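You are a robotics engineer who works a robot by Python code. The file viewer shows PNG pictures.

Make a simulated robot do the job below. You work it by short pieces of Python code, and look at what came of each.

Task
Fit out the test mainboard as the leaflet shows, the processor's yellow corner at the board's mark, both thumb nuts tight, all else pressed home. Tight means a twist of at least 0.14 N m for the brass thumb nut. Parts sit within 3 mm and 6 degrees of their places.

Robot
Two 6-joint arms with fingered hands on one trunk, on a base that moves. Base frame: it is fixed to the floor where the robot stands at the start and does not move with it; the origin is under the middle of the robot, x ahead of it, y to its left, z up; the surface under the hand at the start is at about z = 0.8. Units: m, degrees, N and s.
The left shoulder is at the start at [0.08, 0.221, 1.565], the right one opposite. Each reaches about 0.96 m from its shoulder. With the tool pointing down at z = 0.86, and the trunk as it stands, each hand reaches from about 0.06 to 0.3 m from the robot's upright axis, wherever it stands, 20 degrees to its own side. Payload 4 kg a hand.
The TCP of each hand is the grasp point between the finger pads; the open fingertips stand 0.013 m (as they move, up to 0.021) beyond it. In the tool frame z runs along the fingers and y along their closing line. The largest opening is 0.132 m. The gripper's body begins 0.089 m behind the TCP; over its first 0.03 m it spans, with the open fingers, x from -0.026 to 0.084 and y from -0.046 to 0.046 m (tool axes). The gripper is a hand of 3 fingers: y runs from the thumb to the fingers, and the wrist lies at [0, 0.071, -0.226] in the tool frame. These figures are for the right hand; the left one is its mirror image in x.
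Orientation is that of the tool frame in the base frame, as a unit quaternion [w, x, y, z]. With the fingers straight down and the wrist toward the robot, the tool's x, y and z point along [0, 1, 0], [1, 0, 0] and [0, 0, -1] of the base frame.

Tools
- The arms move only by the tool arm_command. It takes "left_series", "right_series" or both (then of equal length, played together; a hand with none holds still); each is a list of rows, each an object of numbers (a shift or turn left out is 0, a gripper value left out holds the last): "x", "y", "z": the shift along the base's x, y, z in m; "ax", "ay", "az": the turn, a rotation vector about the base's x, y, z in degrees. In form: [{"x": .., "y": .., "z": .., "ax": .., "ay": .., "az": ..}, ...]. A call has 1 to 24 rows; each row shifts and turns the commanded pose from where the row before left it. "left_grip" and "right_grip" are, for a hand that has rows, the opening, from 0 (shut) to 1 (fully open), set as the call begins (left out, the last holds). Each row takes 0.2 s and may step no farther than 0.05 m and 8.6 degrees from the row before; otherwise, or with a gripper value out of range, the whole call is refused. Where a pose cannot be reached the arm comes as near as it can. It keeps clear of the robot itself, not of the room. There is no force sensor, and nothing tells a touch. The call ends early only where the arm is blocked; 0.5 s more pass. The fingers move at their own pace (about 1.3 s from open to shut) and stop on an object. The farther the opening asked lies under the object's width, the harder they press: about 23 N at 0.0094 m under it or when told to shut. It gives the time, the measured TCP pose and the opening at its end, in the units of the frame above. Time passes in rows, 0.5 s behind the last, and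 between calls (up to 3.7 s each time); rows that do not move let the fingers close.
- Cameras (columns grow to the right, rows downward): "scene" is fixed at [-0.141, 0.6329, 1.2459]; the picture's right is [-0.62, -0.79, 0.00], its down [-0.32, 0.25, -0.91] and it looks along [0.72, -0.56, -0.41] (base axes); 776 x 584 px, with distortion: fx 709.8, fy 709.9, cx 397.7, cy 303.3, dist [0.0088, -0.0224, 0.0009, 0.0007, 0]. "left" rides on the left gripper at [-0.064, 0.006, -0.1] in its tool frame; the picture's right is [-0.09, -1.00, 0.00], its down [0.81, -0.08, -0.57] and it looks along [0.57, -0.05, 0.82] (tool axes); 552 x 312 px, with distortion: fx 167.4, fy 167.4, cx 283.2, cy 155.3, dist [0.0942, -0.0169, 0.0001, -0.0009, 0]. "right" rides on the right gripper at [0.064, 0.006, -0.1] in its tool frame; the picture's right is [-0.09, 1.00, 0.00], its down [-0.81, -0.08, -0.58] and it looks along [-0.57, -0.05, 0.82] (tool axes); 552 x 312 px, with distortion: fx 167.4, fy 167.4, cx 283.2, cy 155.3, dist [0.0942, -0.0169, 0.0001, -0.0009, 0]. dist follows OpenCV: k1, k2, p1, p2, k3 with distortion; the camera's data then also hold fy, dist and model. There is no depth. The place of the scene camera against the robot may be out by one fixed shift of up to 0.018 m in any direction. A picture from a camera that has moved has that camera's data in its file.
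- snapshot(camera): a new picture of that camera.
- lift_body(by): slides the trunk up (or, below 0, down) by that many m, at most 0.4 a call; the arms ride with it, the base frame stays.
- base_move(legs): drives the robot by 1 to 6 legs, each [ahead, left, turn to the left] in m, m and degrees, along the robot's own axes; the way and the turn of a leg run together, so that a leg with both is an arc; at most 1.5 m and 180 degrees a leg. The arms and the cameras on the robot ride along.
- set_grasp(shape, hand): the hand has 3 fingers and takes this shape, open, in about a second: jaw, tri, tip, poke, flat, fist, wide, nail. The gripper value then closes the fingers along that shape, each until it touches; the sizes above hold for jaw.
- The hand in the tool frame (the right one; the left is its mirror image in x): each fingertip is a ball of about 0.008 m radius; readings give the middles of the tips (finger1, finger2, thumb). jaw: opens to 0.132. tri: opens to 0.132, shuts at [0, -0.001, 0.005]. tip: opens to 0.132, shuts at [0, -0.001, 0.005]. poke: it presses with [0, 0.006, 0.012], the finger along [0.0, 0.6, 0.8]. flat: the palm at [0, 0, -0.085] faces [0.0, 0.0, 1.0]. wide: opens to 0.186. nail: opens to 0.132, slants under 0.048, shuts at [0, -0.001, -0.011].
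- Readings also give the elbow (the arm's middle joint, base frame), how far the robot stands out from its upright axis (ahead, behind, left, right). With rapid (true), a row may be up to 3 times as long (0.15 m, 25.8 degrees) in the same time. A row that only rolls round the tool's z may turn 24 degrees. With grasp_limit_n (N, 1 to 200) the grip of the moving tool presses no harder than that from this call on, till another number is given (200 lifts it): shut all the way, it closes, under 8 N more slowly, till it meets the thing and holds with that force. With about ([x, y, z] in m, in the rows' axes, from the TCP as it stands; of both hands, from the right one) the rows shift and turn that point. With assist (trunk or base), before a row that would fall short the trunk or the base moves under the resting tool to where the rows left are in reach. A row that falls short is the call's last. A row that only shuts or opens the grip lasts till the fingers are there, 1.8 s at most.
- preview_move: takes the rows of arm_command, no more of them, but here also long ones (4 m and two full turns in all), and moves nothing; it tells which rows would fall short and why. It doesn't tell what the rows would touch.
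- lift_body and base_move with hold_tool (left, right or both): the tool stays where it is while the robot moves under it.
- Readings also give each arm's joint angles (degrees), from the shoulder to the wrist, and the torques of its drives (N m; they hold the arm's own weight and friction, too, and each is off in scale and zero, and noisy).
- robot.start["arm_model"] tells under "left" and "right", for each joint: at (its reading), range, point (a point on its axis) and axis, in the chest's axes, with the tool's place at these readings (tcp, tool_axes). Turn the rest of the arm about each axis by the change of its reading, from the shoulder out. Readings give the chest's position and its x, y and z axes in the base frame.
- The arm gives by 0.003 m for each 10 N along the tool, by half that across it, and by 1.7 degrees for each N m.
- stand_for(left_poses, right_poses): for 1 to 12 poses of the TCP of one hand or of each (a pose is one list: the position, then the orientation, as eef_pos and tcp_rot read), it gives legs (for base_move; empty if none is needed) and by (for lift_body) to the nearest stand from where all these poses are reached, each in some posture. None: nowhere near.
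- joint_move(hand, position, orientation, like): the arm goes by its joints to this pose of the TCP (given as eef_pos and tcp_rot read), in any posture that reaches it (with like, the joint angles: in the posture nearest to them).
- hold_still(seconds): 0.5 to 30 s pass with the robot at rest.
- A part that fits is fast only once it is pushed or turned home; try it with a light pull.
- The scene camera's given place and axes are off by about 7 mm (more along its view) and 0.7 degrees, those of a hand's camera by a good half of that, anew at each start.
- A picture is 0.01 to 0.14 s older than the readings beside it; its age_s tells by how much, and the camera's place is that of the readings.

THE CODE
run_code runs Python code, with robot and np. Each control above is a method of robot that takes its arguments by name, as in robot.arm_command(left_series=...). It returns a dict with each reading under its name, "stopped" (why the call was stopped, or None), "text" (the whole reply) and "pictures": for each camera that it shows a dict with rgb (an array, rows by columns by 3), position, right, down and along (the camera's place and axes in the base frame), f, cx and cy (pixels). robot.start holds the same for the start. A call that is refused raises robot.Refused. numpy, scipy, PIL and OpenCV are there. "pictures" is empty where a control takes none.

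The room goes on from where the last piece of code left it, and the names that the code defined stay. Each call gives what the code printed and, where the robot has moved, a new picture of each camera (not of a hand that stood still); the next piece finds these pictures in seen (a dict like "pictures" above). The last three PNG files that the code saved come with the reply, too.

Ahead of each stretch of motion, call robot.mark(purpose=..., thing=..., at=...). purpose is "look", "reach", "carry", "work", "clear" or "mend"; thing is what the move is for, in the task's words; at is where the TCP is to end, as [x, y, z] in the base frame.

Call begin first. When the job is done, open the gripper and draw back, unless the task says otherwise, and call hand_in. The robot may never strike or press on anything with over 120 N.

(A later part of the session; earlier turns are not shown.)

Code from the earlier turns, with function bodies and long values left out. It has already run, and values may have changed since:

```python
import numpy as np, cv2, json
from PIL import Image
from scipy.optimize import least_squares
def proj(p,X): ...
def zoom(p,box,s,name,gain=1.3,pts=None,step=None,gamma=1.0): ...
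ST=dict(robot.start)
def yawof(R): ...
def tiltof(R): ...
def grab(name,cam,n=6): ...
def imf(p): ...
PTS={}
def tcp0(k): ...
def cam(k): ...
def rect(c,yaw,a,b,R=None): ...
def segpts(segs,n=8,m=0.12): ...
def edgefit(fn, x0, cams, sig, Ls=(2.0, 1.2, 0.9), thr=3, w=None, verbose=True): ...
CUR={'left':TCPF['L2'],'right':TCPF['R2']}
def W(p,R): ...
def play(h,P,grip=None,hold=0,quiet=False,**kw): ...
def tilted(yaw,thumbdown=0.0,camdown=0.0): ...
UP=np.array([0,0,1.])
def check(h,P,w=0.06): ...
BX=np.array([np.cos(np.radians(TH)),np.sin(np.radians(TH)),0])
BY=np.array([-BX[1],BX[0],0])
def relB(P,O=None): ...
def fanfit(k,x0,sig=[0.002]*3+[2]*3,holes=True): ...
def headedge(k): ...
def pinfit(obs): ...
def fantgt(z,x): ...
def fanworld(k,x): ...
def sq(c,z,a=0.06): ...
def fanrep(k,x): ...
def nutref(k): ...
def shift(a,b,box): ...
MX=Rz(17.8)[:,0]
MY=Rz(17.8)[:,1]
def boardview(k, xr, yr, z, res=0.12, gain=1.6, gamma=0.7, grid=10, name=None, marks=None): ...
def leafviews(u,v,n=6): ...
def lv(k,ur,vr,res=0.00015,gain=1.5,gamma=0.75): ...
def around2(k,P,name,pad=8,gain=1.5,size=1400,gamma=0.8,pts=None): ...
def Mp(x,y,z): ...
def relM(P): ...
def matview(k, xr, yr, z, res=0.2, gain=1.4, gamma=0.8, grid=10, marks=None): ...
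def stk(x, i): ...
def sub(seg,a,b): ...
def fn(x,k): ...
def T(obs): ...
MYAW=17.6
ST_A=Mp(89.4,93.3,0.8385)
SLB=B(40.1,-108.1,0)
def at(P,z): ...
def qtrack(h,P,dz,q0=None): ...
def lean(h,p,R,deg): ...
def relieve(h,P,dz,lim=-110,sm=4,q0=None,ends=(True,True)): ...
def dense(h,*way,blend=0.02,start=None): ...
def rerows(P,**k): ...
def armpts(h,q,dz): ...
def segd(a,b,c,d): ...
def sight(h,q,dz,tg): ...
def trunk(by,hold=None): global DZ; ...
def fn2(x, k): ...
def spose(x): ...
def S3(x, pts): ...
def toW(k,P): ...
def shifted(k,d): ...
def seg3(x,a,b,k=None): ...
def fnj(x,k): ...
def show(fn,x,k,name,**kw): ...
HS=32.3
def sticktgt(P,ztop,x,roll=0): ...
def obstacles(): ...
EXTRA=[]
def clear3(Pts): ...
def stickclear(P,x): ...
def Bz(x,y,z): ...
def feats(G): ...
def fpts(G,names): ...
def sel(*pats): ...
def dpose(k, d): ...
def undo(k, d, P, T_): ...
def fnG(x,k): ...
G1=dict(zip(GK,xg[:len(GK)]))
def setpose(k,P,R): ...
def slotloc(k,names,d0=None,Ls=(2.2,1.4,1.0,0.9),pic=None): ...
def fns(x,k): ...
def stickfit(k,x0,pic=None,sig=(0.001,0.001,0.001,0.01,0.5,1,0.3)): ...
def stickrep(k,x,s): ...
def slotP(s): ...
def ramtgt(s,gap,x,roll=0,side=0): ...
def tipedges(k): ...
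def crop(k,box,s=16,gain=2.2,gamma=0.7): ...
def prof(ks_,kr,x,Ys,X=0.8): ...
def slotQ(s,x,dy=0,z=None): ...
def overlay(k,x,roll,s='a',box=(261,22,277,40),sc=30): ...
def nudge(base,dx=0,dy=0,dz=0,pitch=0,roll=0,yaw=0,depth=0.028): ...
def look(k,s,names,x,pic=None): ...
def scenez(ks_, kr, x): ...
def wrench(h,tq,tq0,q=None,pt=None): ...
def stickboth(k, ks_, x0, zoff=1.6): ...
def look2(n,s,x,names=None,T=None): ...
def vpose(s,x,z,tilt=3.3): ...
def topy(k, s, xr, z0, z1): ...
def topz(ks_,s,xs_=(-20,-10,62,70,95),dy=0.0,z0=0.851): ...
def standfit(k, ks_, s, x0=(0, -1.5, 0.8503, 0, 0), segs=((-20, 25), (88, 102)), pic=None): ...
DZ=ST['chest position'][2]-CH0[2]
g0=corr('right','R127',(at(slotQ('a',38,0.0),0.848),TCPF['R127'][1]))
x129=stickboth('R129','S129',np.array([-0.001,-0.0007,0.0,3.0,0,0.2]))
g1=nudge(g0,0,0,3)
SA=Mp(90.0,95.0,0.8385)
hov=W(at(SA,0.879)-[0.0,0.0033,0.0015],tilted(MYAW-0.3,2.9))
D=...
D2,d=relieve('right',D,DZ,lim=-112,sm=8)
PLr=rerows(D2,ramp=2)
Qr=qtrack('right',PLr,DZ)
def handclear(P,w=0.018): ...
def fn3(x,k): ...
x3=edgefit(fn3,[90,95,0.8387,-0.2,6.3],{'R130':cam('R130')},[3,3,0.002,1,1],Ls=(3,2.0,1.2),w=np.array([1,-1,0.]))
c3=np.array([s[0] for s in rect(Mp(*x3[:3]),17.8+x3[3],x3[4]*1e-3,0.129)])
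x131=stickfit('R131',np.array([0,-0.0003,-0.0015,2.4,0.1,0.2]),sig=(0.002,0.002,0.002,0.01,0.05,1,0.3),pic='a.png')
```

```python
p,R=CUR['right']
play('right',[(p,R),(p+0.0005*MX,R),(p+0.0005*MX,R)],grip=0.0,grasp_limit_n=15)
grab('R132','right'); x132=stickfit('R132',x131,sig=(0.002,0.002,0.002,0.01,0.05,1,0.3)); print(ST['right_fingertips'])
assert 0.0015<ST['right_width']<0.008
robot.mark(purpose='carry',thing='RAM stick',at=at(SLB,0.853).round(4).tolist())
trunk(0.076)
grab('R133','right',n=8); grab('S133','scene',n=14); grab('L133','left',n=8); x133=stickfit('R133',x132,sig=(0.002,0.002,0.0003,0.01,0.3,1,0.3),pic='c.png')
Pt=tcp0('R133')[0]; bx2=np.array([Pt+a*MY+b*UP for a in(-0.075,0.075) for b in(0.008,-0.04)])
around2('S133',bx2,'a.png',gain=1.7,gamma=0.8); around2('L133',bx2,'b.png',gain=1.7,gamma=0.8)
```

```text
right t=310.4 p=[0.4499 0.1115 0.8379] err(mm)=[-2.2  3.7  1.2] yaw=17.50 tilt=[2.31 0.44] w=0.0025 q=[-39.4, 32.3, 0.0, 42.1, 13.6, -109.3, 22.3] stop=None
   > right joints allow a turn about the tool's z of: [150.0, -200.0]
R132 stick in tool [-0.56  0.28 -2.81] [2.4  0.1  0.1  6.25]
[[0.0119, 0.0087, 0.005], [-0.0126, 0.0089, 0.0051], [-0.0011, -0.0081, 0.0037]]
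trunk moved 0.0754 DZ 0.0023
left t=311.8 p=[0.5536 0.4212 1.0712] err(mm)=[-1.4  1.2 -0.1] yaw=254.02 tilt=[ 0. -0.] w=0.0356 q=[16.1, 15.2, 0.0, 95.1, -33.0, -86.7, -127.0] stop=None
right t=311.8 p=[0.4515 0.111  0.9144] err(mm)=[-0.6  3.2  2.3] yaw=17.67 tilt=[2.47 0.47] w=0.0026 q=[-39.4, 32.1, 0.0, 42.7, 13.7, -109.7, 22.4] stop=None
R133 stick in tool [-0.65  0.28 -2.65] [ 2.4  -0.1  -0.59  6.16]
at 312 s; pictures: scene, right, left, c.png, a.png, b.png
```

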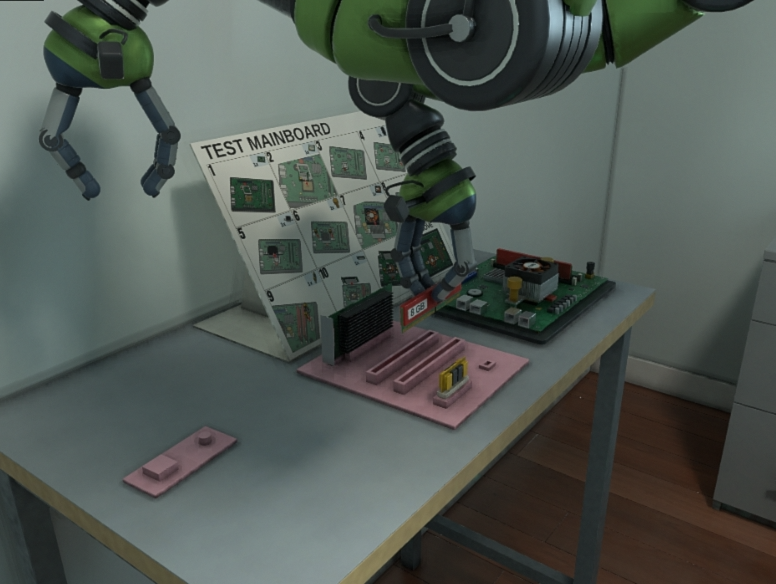

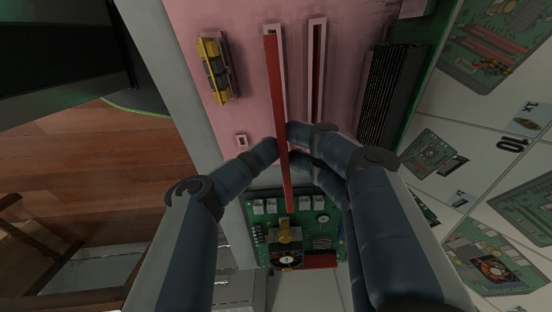

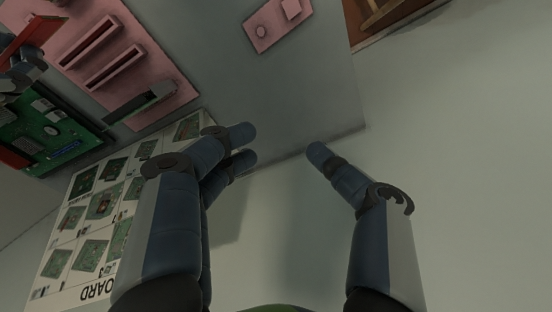

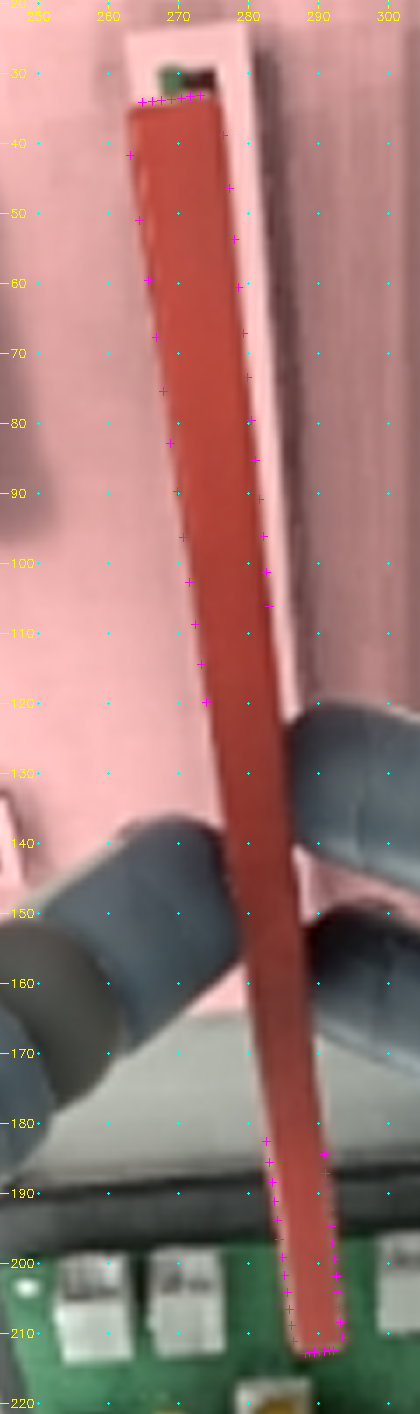

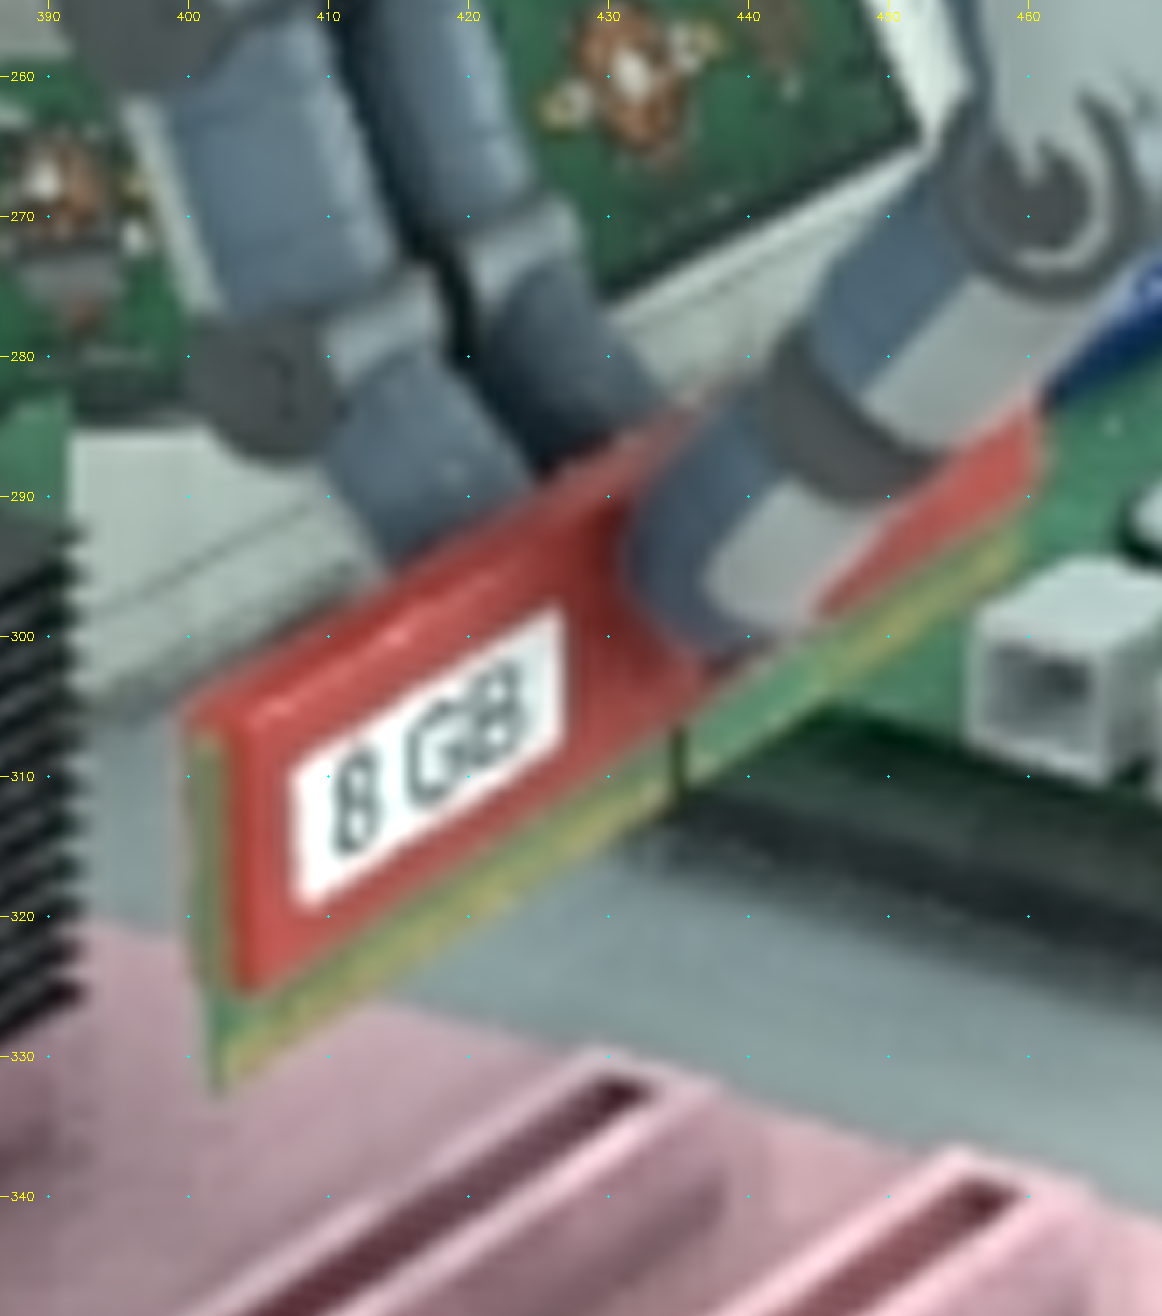

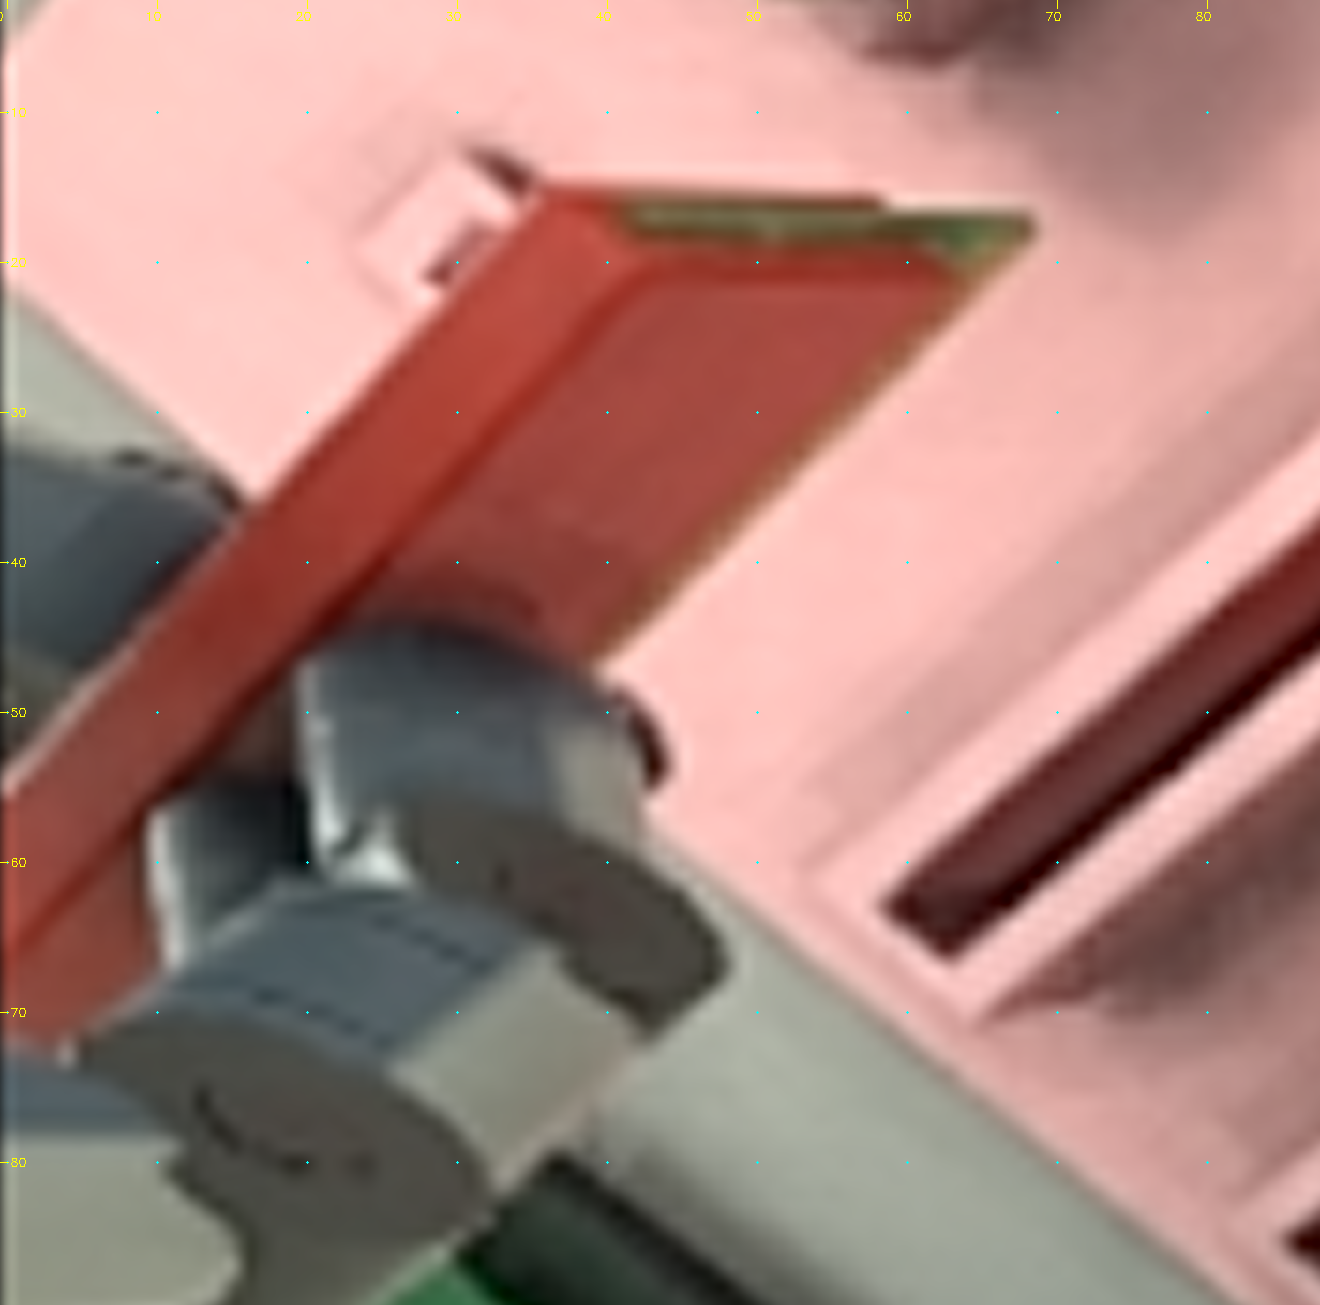

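```python
def fnj2(x,k):
    T2,L2,Hr,H=x[6]/2,64.5,24.3,x[7]; PL=66.7
    if k=='R133':
        return tuple(a for a in (lambda P,T_:(toW('R133',P),T_@tcp0('R133')[1].T))(*fns(x,k)))
    if k=='L133':
        long=[((0.8,62,-H),(0.8,20,-H)),((-T2,62,-0.3),(-T2,18,-0.3)),((-T2,62,-0.3),(-T2,18,-0.3))]; short=[((-T2,L2,-1),(-T2,L2,-Hr+1)),((-T2,L2,-1),(-T2,L2,-Hr+1)),((0.8,PL,-3),(0.8,PL,-Hr+2)),((-0.8,PL,-Hr-1),(-0.8,PL,-H))]; d=x[8]*cam(k)['right']+x[9]*cam(k)['down']
    if k=='S133':
        long=[((T2,L2,-0.3),(T2,40,-0.3)),((-0.8,62,-H),(-0.8,0,-H)),((-T2,62,-Hr),(-T2,0,-Hr)),((-T2,-30,-Hr),(-T2,-62,-Hr))]; short=[((T2,L2,-1),(T2,L2,-Hr)),((-T2,-L2,-14),(-T2,-L2,-Hr))]; d=x[10]*cam(k)['right']+x[11]*cam(k)['down']
    P,T_=segpts([seg3(x,a,b,'R133') for a,b in long],n=10,m=0.06); P2,T2_=segpts([seg3(x,a,b,'R133') for a,b in short],n=7,m=0.15)
    return np.vstack([P,P2])+d,np.vstack([T_,T2_])
x0=np.r_[x133[:3],3.0,0,-0.6,6.2,32.4,0.002,0.001,-0.0014,0.0002]
# first put the left picture's offset right from two corners
cL=cam('L133'); Pc=toW('R133',S3(x0,[(-3.1,64.5,0),(0,66.7,-32.4)])); obs=np.array([(35.3,14.8),(68.6,17.6)])
s=least_squares(lambda d:(proj(cL,Pc+d[0]*cL['right']+d[1]*cL['down'])-obs).ravel(),[0,0],x_scale=1e-3); x0[8:10]=s.x; print(s.x,s.fun.round(2))
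xj2=edgefit(fnj2,x0,{k:cam(k) for k in('R133','L133','S133')},[0.001,0.001,0.0005,3,0.5,1,0.3,0.3,0.003,0.003,0.003,0.003],Ls=(1.5,1.2,1.0))
show(fnj2,xj2,'L133','a.png'); show(fnj2,xj2,'S133','b.png')
```

```text
[ 0.0017 -0.0002] [-0.25 -0.39  0.27  0.44]
fit [-0.00047, 0.00025, -0.0012, 5.4274, -1.75618, -0.61325, 6.58641, 32.48364, -0.00022, 0.00014, -0.00013, -0.00365] sd [7e-05, 4e-05, 0.0002, 0.18009, 0.14978, 0.03891, 0.05721, 0.17132, 0.00028, 0.00011, 0.00013, 0.00025] rms px 0.32 {'R133': '62/62', 'L133': '58/58', 'S133': '53/54'}
at 312 s; pictures: a.png, b.png
```

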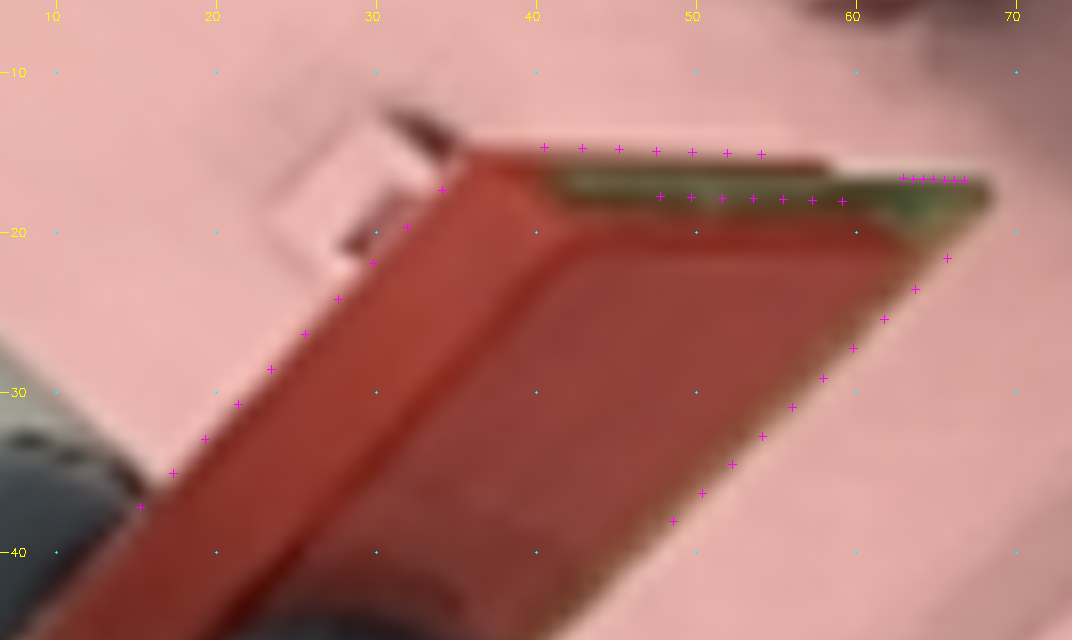

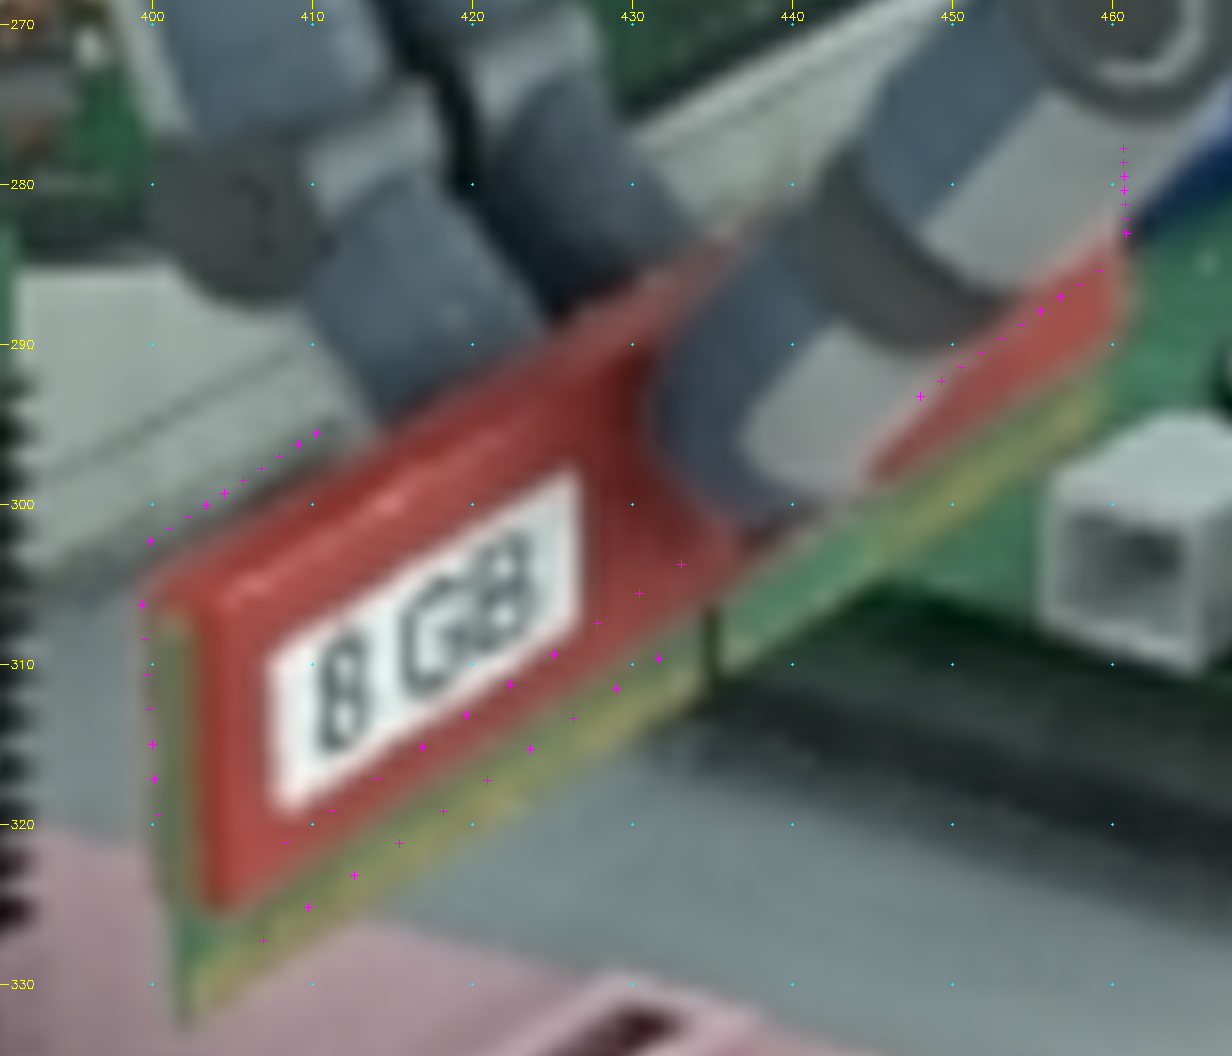

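```python
cS=cam('S133'); Pc=toW('R133',S3(x0,[(3.1,64.5,0),(0,66.7,-32.4),(-3.1,64.5,-24.3)])); obs=np.array([(399.3,305),(401.8,333),(404.6,325.8)])
s=least_squares(lambda d:(proj(cS,Pc+d[0]*cS['right']+d[1]*cS['down'])-obs).ravel(),[0,0],x_scale=1e-3); x0[10:12]=s.x; print(s.x,s.fun.round(2))
x0[3]=4
xj2=edgefit(fnj2,x0,{k:cam(k) for k in('R133','L133','S133')},[0.001,0.001,0.0005,3,0.5,1,0.3,0.3,0.003,0.003,0.003,0.003],Ls=(1.2,1.0,0.9))
show(fnj2,xj2,'S133','b.png')
Image.fromarray(np.hstack([crop(k,(258,18,282,46),gain=1.4) for k in('R131','R132','R133')])).save('a.png')
```

```text
[0.0003 0.0025] [ 0.49  0.14 -0.49 -0.4  -0.    0.25]
fit [-0.00054, 0.00034, -0.00296, 5.62349, -0.07484, -0.56371, 6.43798, 32.50894, 0.00246, 0.00046, 4e-05, 0.00205] sd [7e-05, 4e-05, 0.00016, 0.1529, 0.10009, 0.03811, 0.05354, 0.13149, 0.00022, 0.00011, 0.00011, 0.00019] rms px 0.22 {'R133': '62/62', 'L133': '58/58', 'S133': '54/54'}
at 312 s; pictures: b.png, t.png, a.png
```

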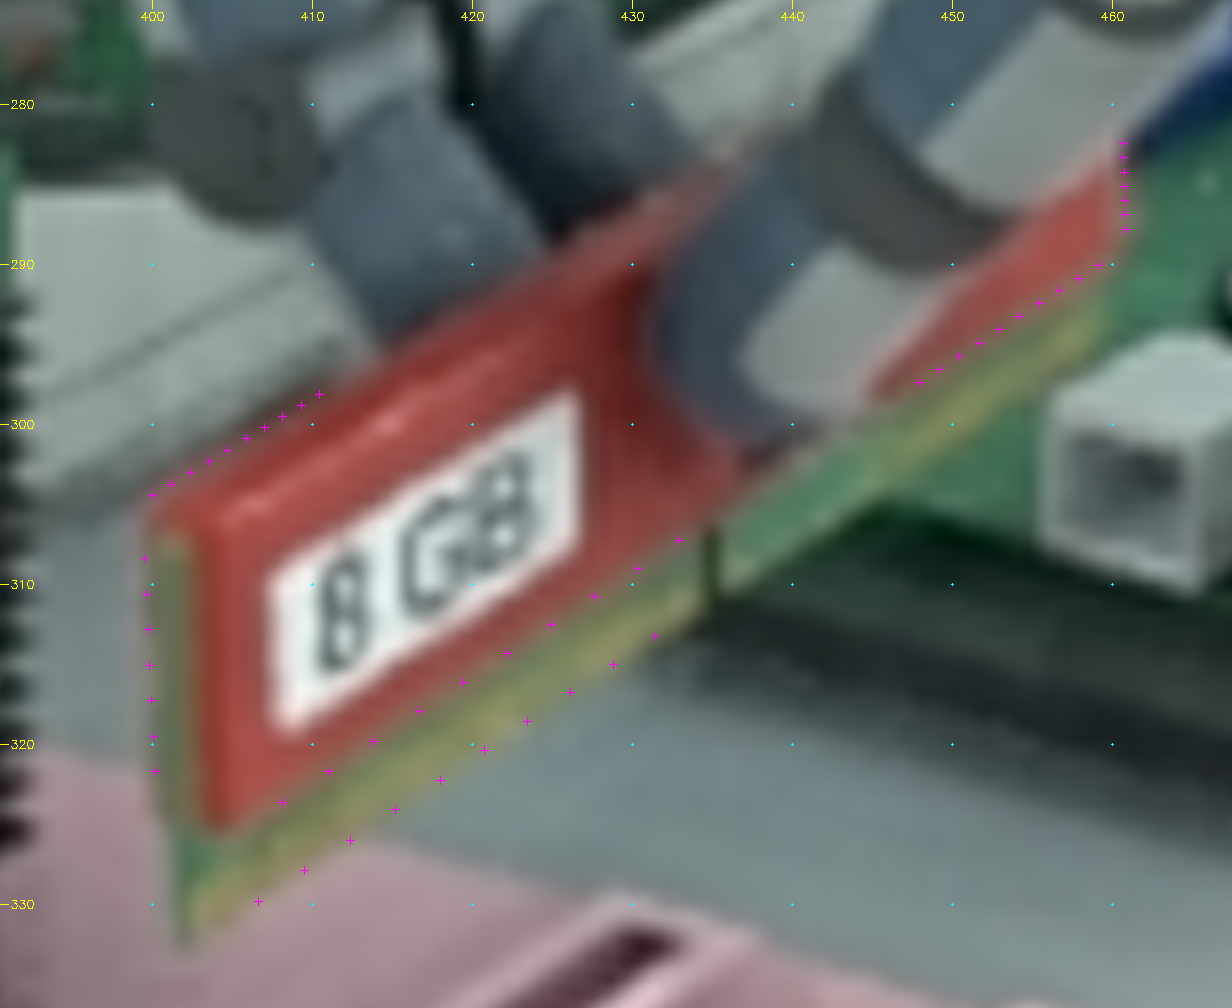

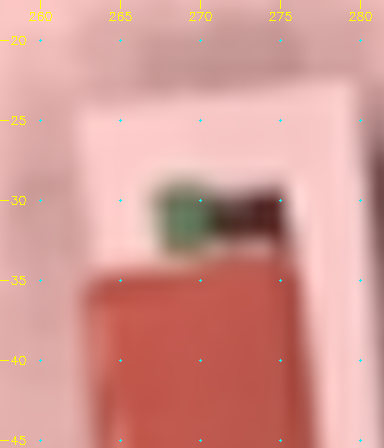

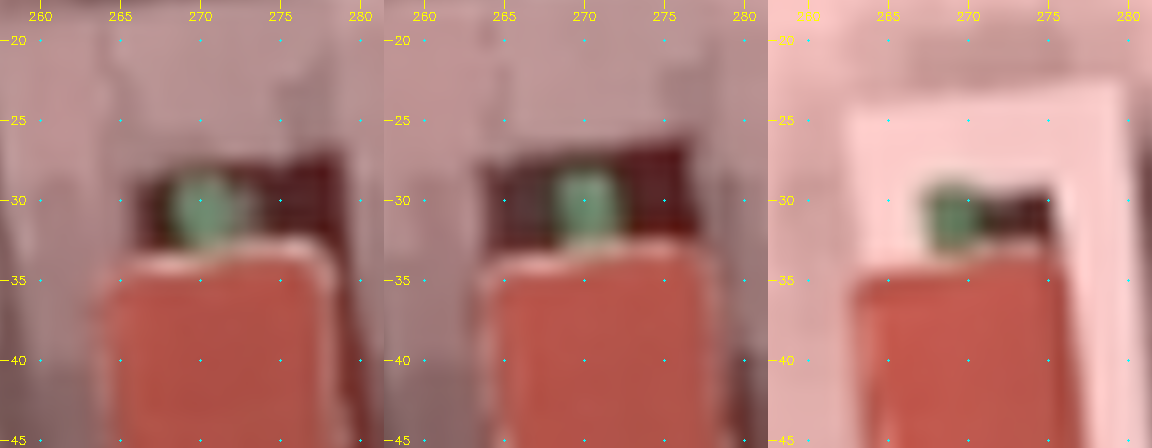

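```python
xk=np.array([-0.0007,0.0003,-0.0029,5.0,-0.05,-0.58]); LEAN=8.5
def ramtgt(s,gap,x,roll=0,side=0,along=-0.6): return sticktgt(slotP(s)+side*1e-3*BY+along*1e-3*BX,G1['zs']+(gap+HS)*1e-3,x,roll)
tg=ramtgt('b',9,xk,LEAN); print(tg[0],yawof(tg[1]),tiltof(tg[1]))
hv=(tg[0]-[-0.0004,0.0028,0.0033],tg[1])
D=dense('right',W((0.462,0.075,0.914),tilted(52,2.5)),W((0.515,-0.06,0.919),tilted(88,4)),W((0.573,-0.2,0.917),tilted(103,9)),(hv[0]+[0.001,-0.004,0.035],hv[1]),hv,blend=0.016)
D2,d=relieve('right',D,DZ,lim=-112,sm=8); print(d.max())
PLr=rerows(D2,ramp=2,vs=0.04); Qr=qtrack('right',PLr,DZ); print(Qr[:,5].round(0),Qr[:,3].round(0)); check('right',PLr,0.01)
_ob=obstacles
def obstacles(): return [o for o in _ob() if np.linalg.norm(o[0][:2]-ST_A[:2])>0.005]
print(stickclear(PLr,xk),handclear(PLr,0.003))
```

```text
[ 0.5832 -0.2359  0.8622] 104.85391971325544 [-3.6086 12.8797]
5.0
[-109. -109. -110. -111. -112. -112. -112. -111. -109. -105. -100.  -96.  -91.  -86.  -81.  -74.  -69.  -66.] [42. 42. 42. 48. 53. 55. 57. 59. 60. 63. 66. 68. 68. 68. 65. 58. 51. 47.]
rows 17 max [0.038 8.116] leaf (np.float64(0.11), np.float64(0.23))
every row is in reach
[54, 52, 48, 44, 41, 38, 39, 62, 69, 48, 28, 19, 19, 19, 23, 23, 16, 17] [61, 61, 61, 60, 61, 63, 73, 74, 67, 51, 41, 35, 34, 36, 40, 35, 17, 6]
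at 312 s; pictures: scene
```

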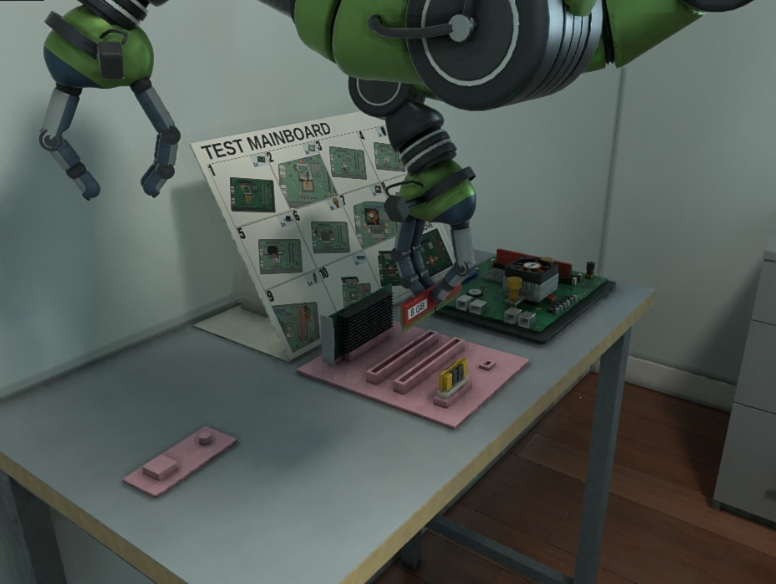

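```python
play('right',PLr)
grab('R134','right',n=8); grab('S134','scene',n=12)
zoom(R134,(180,0,360,230),6,'a.png',gain=1.7,gamma=0.75); bxb=np.array([at(SLB,z)+a*BX for a in(-0.08,0.09) for z in(0.87,0.815)]); around2('S134',bxb,'b.png',gain=1.7,gamma=0.8)
VB=sel('l?0?','h?[nlr]'); slotloc('R134',VB,pic='c.png')
x134=stickfit('R134',xk,sig=(0.001,0.001,0.0003,0.01,0.2,1,0.3)); stickrep('R134',x134,'b')
```

```text
right t=315.8 p=[ 0.5824 -0.2363  0.8593] err(mm)=[-1.2  2.4  0.4] yaw=105.01 tilt=[-3.6 12.5] w=0.0023 q=[-0.1, 22.9, 0.0, 49.4, -28.1, -67.5, -95.2] stop=None
   > right joints allow a turn about the tool's z of: [30.0, -60.0]
fit [0.00084, 0.00032, -0.00099, 0.01234, -0.00742, -0.00709] sd [8e-05, 8e-05, 0.00015, 0.11806, 0.11611, 0.04524] rms px 0.21 {'R134': '70/74'}
R134 tcp [[  38.72 -112.57   38.75]] vs reading [ 0.84  0.32 -0.99] yaw 105.10 [-3.53 12.5 ]
R134 stick in tool [-0.7   0.18 -3.18] [ 5.   -0.1  -0.69  6.48]
lower edge vs groove: along -0.65, across near -0.73 far 0.06 (top -4.89), height near 5.60 far 5.79; top z 0.8618
at 316 s; pictures: scene, right, a.png, b.png, c.png
```

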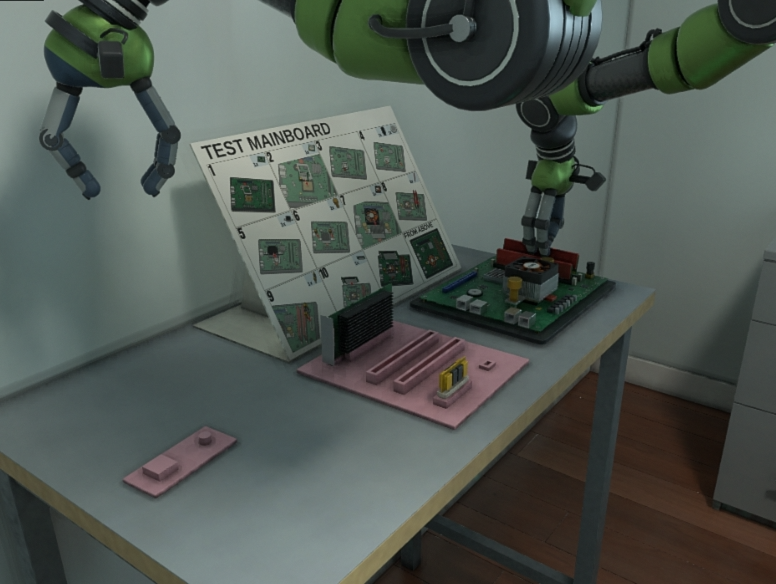

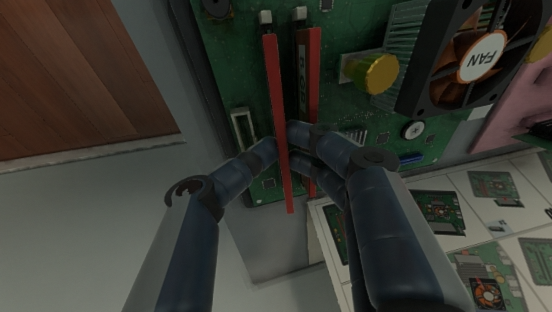

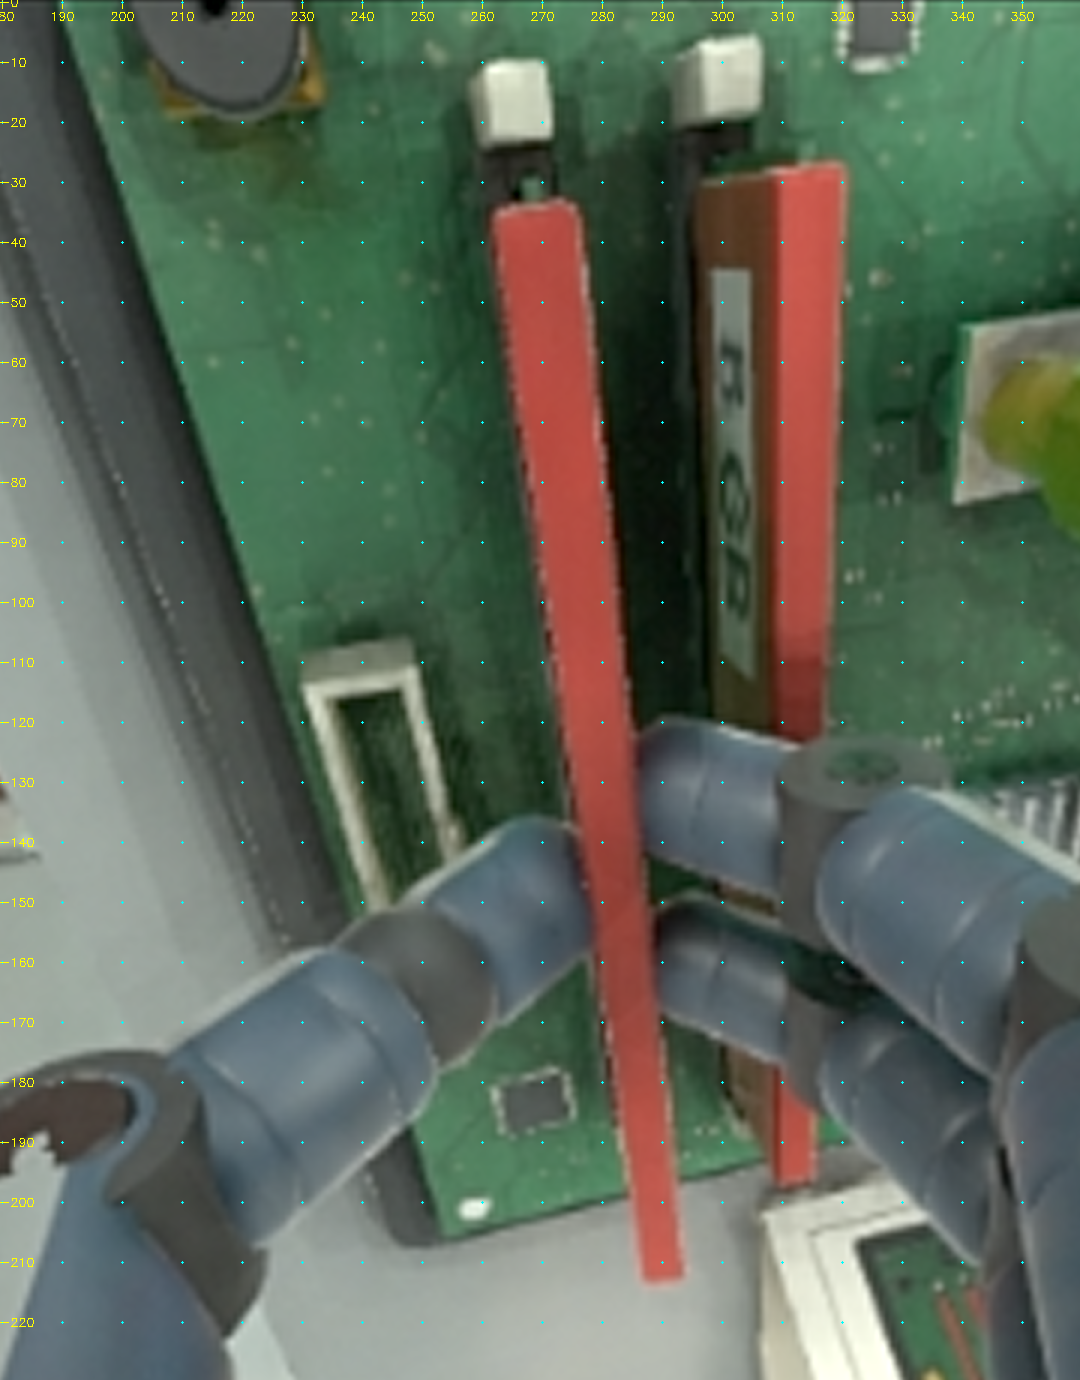

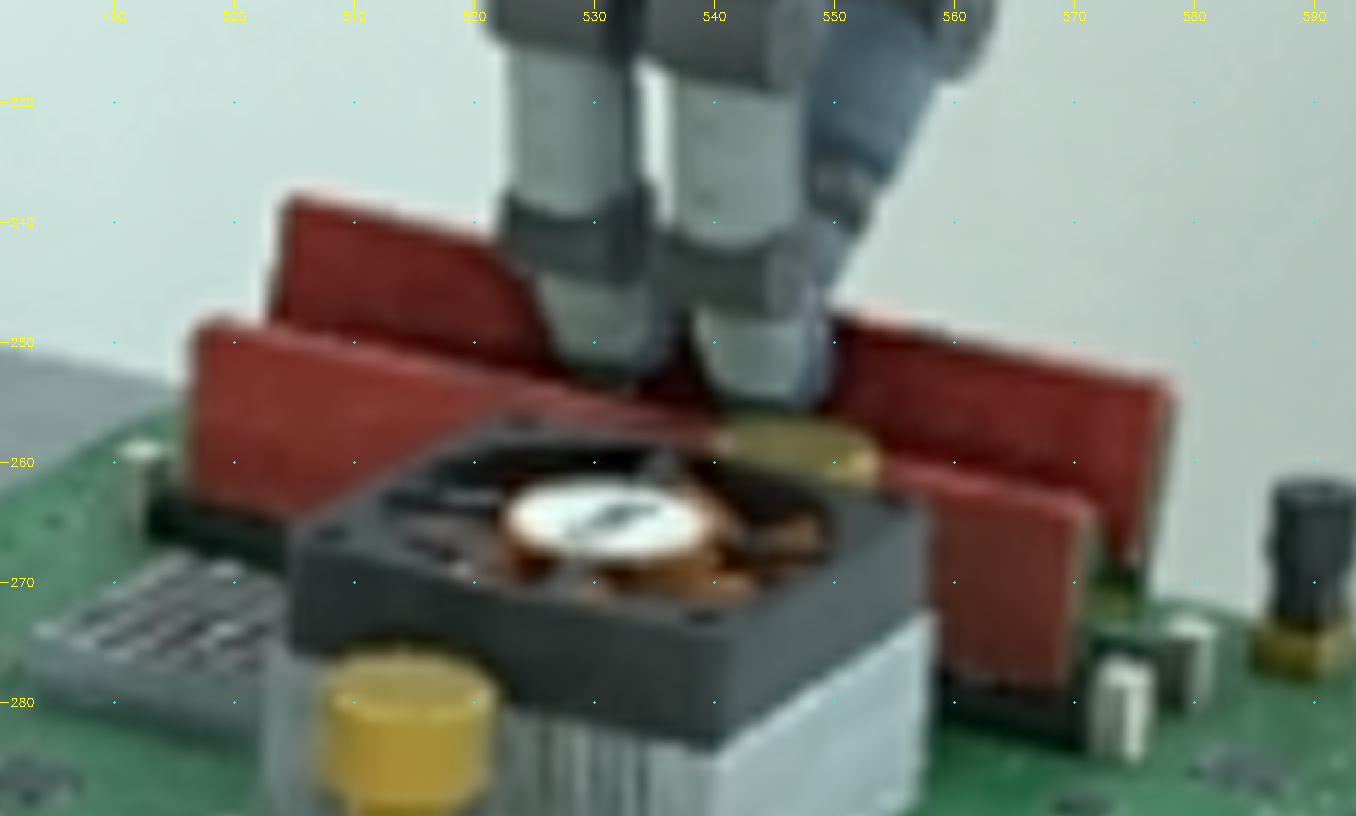

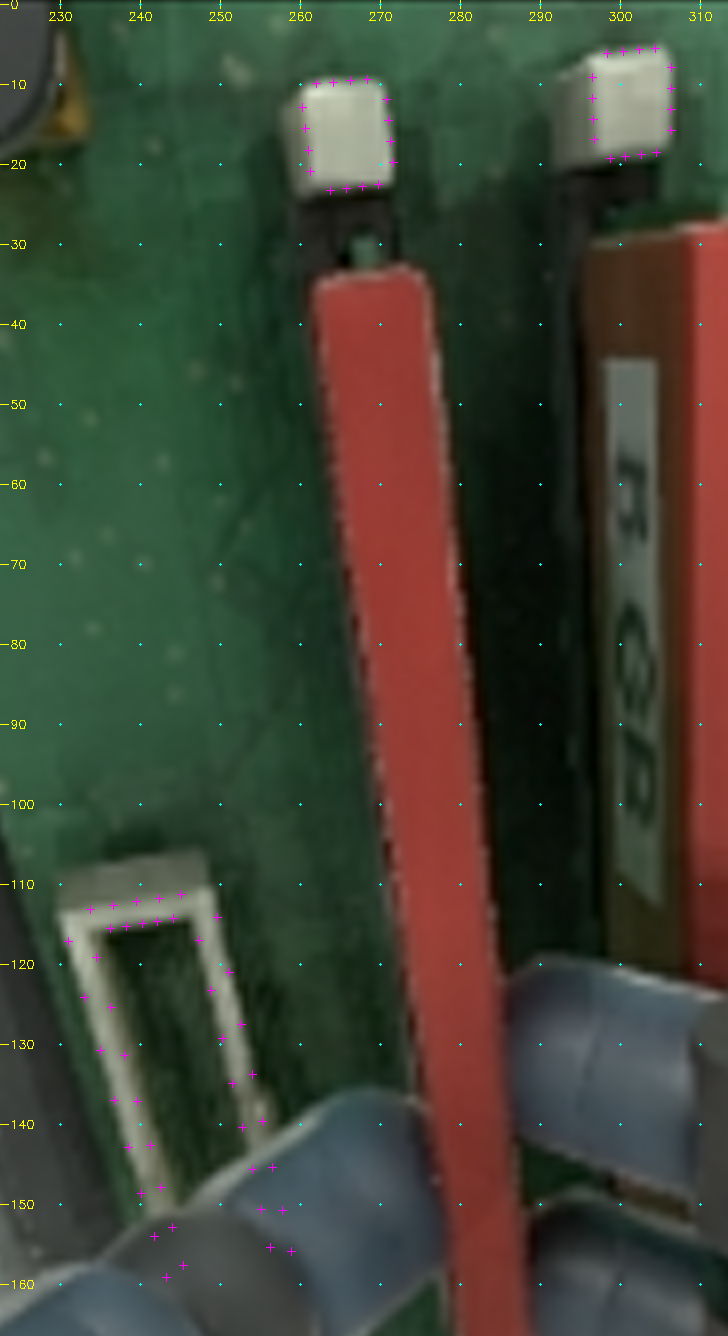

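```python
_feats=feats
def feats(G):
    F=_feats(G); sk=np.radians(G['dy'])
    def Q(x,y,z): return Bz(x,y+sk*(x-40),z)
    for nm,t in(('o',0),('i',G['ht'])):
        l,w,z,x,y=G['hl']-t,G['hw']-t,G['zh'],G['hx'],G['hy']
        F['k%sl'%nm]=(Q(x-l,y+w,z),Q(x-l+19,y+w,z),8); F['k%sr'%nm]=(Q(x-l,y-w,z),Q(x-l+26,y-w,z),8)
    return F
VB=sel('l?0?','h?n','k*')
slotloc('R134',VB); stickrep('R134',x134,'b')
print(relB(PTS['screwFR']),(proj(cam('R134'),PTS['screwFR'])).round(2)); im=imf(cam('R134')); sub_=im[196:207,253:265].mean(2); m=np.maximum(0,sub_-np.percentile(sub_,70)); yy,xx=np.mgrid[196:207,253:265]; print((m*xx).sum()/m.sum(),(m*yy).sum()/m.sum())
for k in('R115','R120'):
    u,v=proj(cam(k),PTS['screwFR'])[0]; x0_,y0_=int(round(u))-6,int(round(v))-4; sub_=imf(cam(k))[y0_:y0_+8,x0_:x0_+12].min(2); m=np.maximum(0,sub_-np.percentile(sub_,70)); yy,xx=np.mgrid[y0_:y0_+8,x0_:x0_+12]; print(k,round(u,2),round(v,2),(m*xx).sum()/m.sum(),(m*yy).sum()/m.sum())
Image.fromarray(np.hstack([overlay('R134',x134,r,'b') for r in(3.7,5.0)])).save('a.png')
```

```text
fit [0.00084, 0.00033, -0.00099, 0.01267, -0.00407, 0.00502] sd [8e-05, 7e-05, 0.00015, 0.11806, 0.11568, 0.04489] rms px 0.15 {'R134': '74/74'}
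R134 tcp [[  38.72 -112.56   38.75]] vs reading [ 0.84  0.33 -0.99] yaw 105.11 [-3.54 12.5 ]
lower edge vs groove: along -0.65, across near -0.73 far 0.08 (top -4.88), height near 5.61 far 5.78; top z 0.8618
[[ 127.82 -140.57   -1.64]] [[258.71 201.31]]
259.0906334081936 201.56637322100954
R115 239.87 201.63 239.97075809635209 201.35609328167263
R120 239.83 204.12 239.9863986700922 203.88665558410156
at 316 s; pictures: t.png, a.png
```

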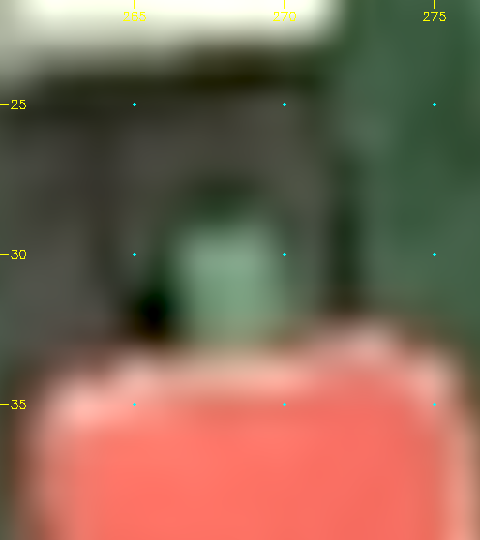

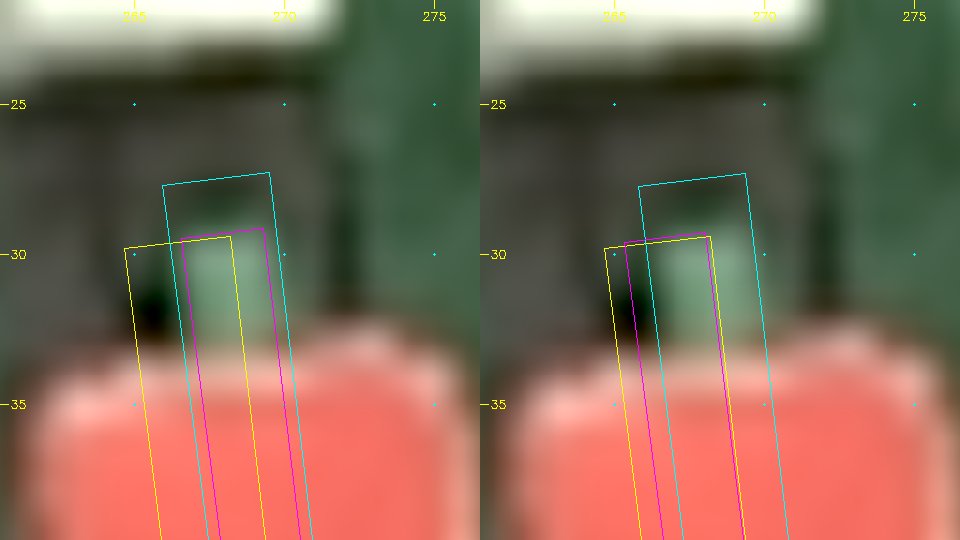

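```python
x134[3]=4.1
b0=CUR['right']; T0b=np.array(ST['right_joint torques'])
play('right',[b0,nudge(b0,0,0,-2,yaw=-0.2),nudge(b0,0,-0.1,-4.4,yaw=-0.3)])
grab('R135','right',n=8); grab('S135','scene',n=12); slotloc('R135',VB)
x135=stickfit('R135',x134,sig=(0.001,0.001,0.0003,0.01,0.2,1,0.3)); stickrep('R135',x135,'b'); print(ST['right_joint torques'])
Image.fromarray(np.hstack([overlay('R134',x134,4.1,'b'),overlay('R135',x135,4.1,'b')])).save('a.png')
```

```text
right t=317.3 p=[ 0.5819 -0.2352  0.8556] err(mm)=[-1.7  3.6  1.1] yaw=105.02 tilt=[-3.49 12.51] w=0.0023 q=[-0.3, 23.3, 0.0, 48.2, -28.4, -66.8, -94.5] stop=None
   > right joints allow a turn about the tool's z of: [30.0, -60.0]
fit [0.00084, 0.0006, -0.00036, 0.00721, -0.01914, 0.03213] sd [7e-05, 7e-05, 0.00015, 0.11794, 0.11818, 0.04624] rms px 0.19 {'R135': '74/74'}
R135 tcp [[  38.73 -112.23   35.12]] vs reading [ 0.84  0.6  -0.36] yaw 105.12 [-3.52 12.48]
R135 stick in tool [-0.72  0.31 -2.99] [ 4.1  -0.   -0.36  6.45]
lower edge vs groove: along -0.67, across near 0.60 far 0.73 (top -4.38), height near 2.05 far 1.89; top z 0.8580
[-0.91, 15.24, -0.11, 5.04, 0.19, 0.03, -0.18]
at 317 s; pictures: scene, right, t.png, a.png
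```

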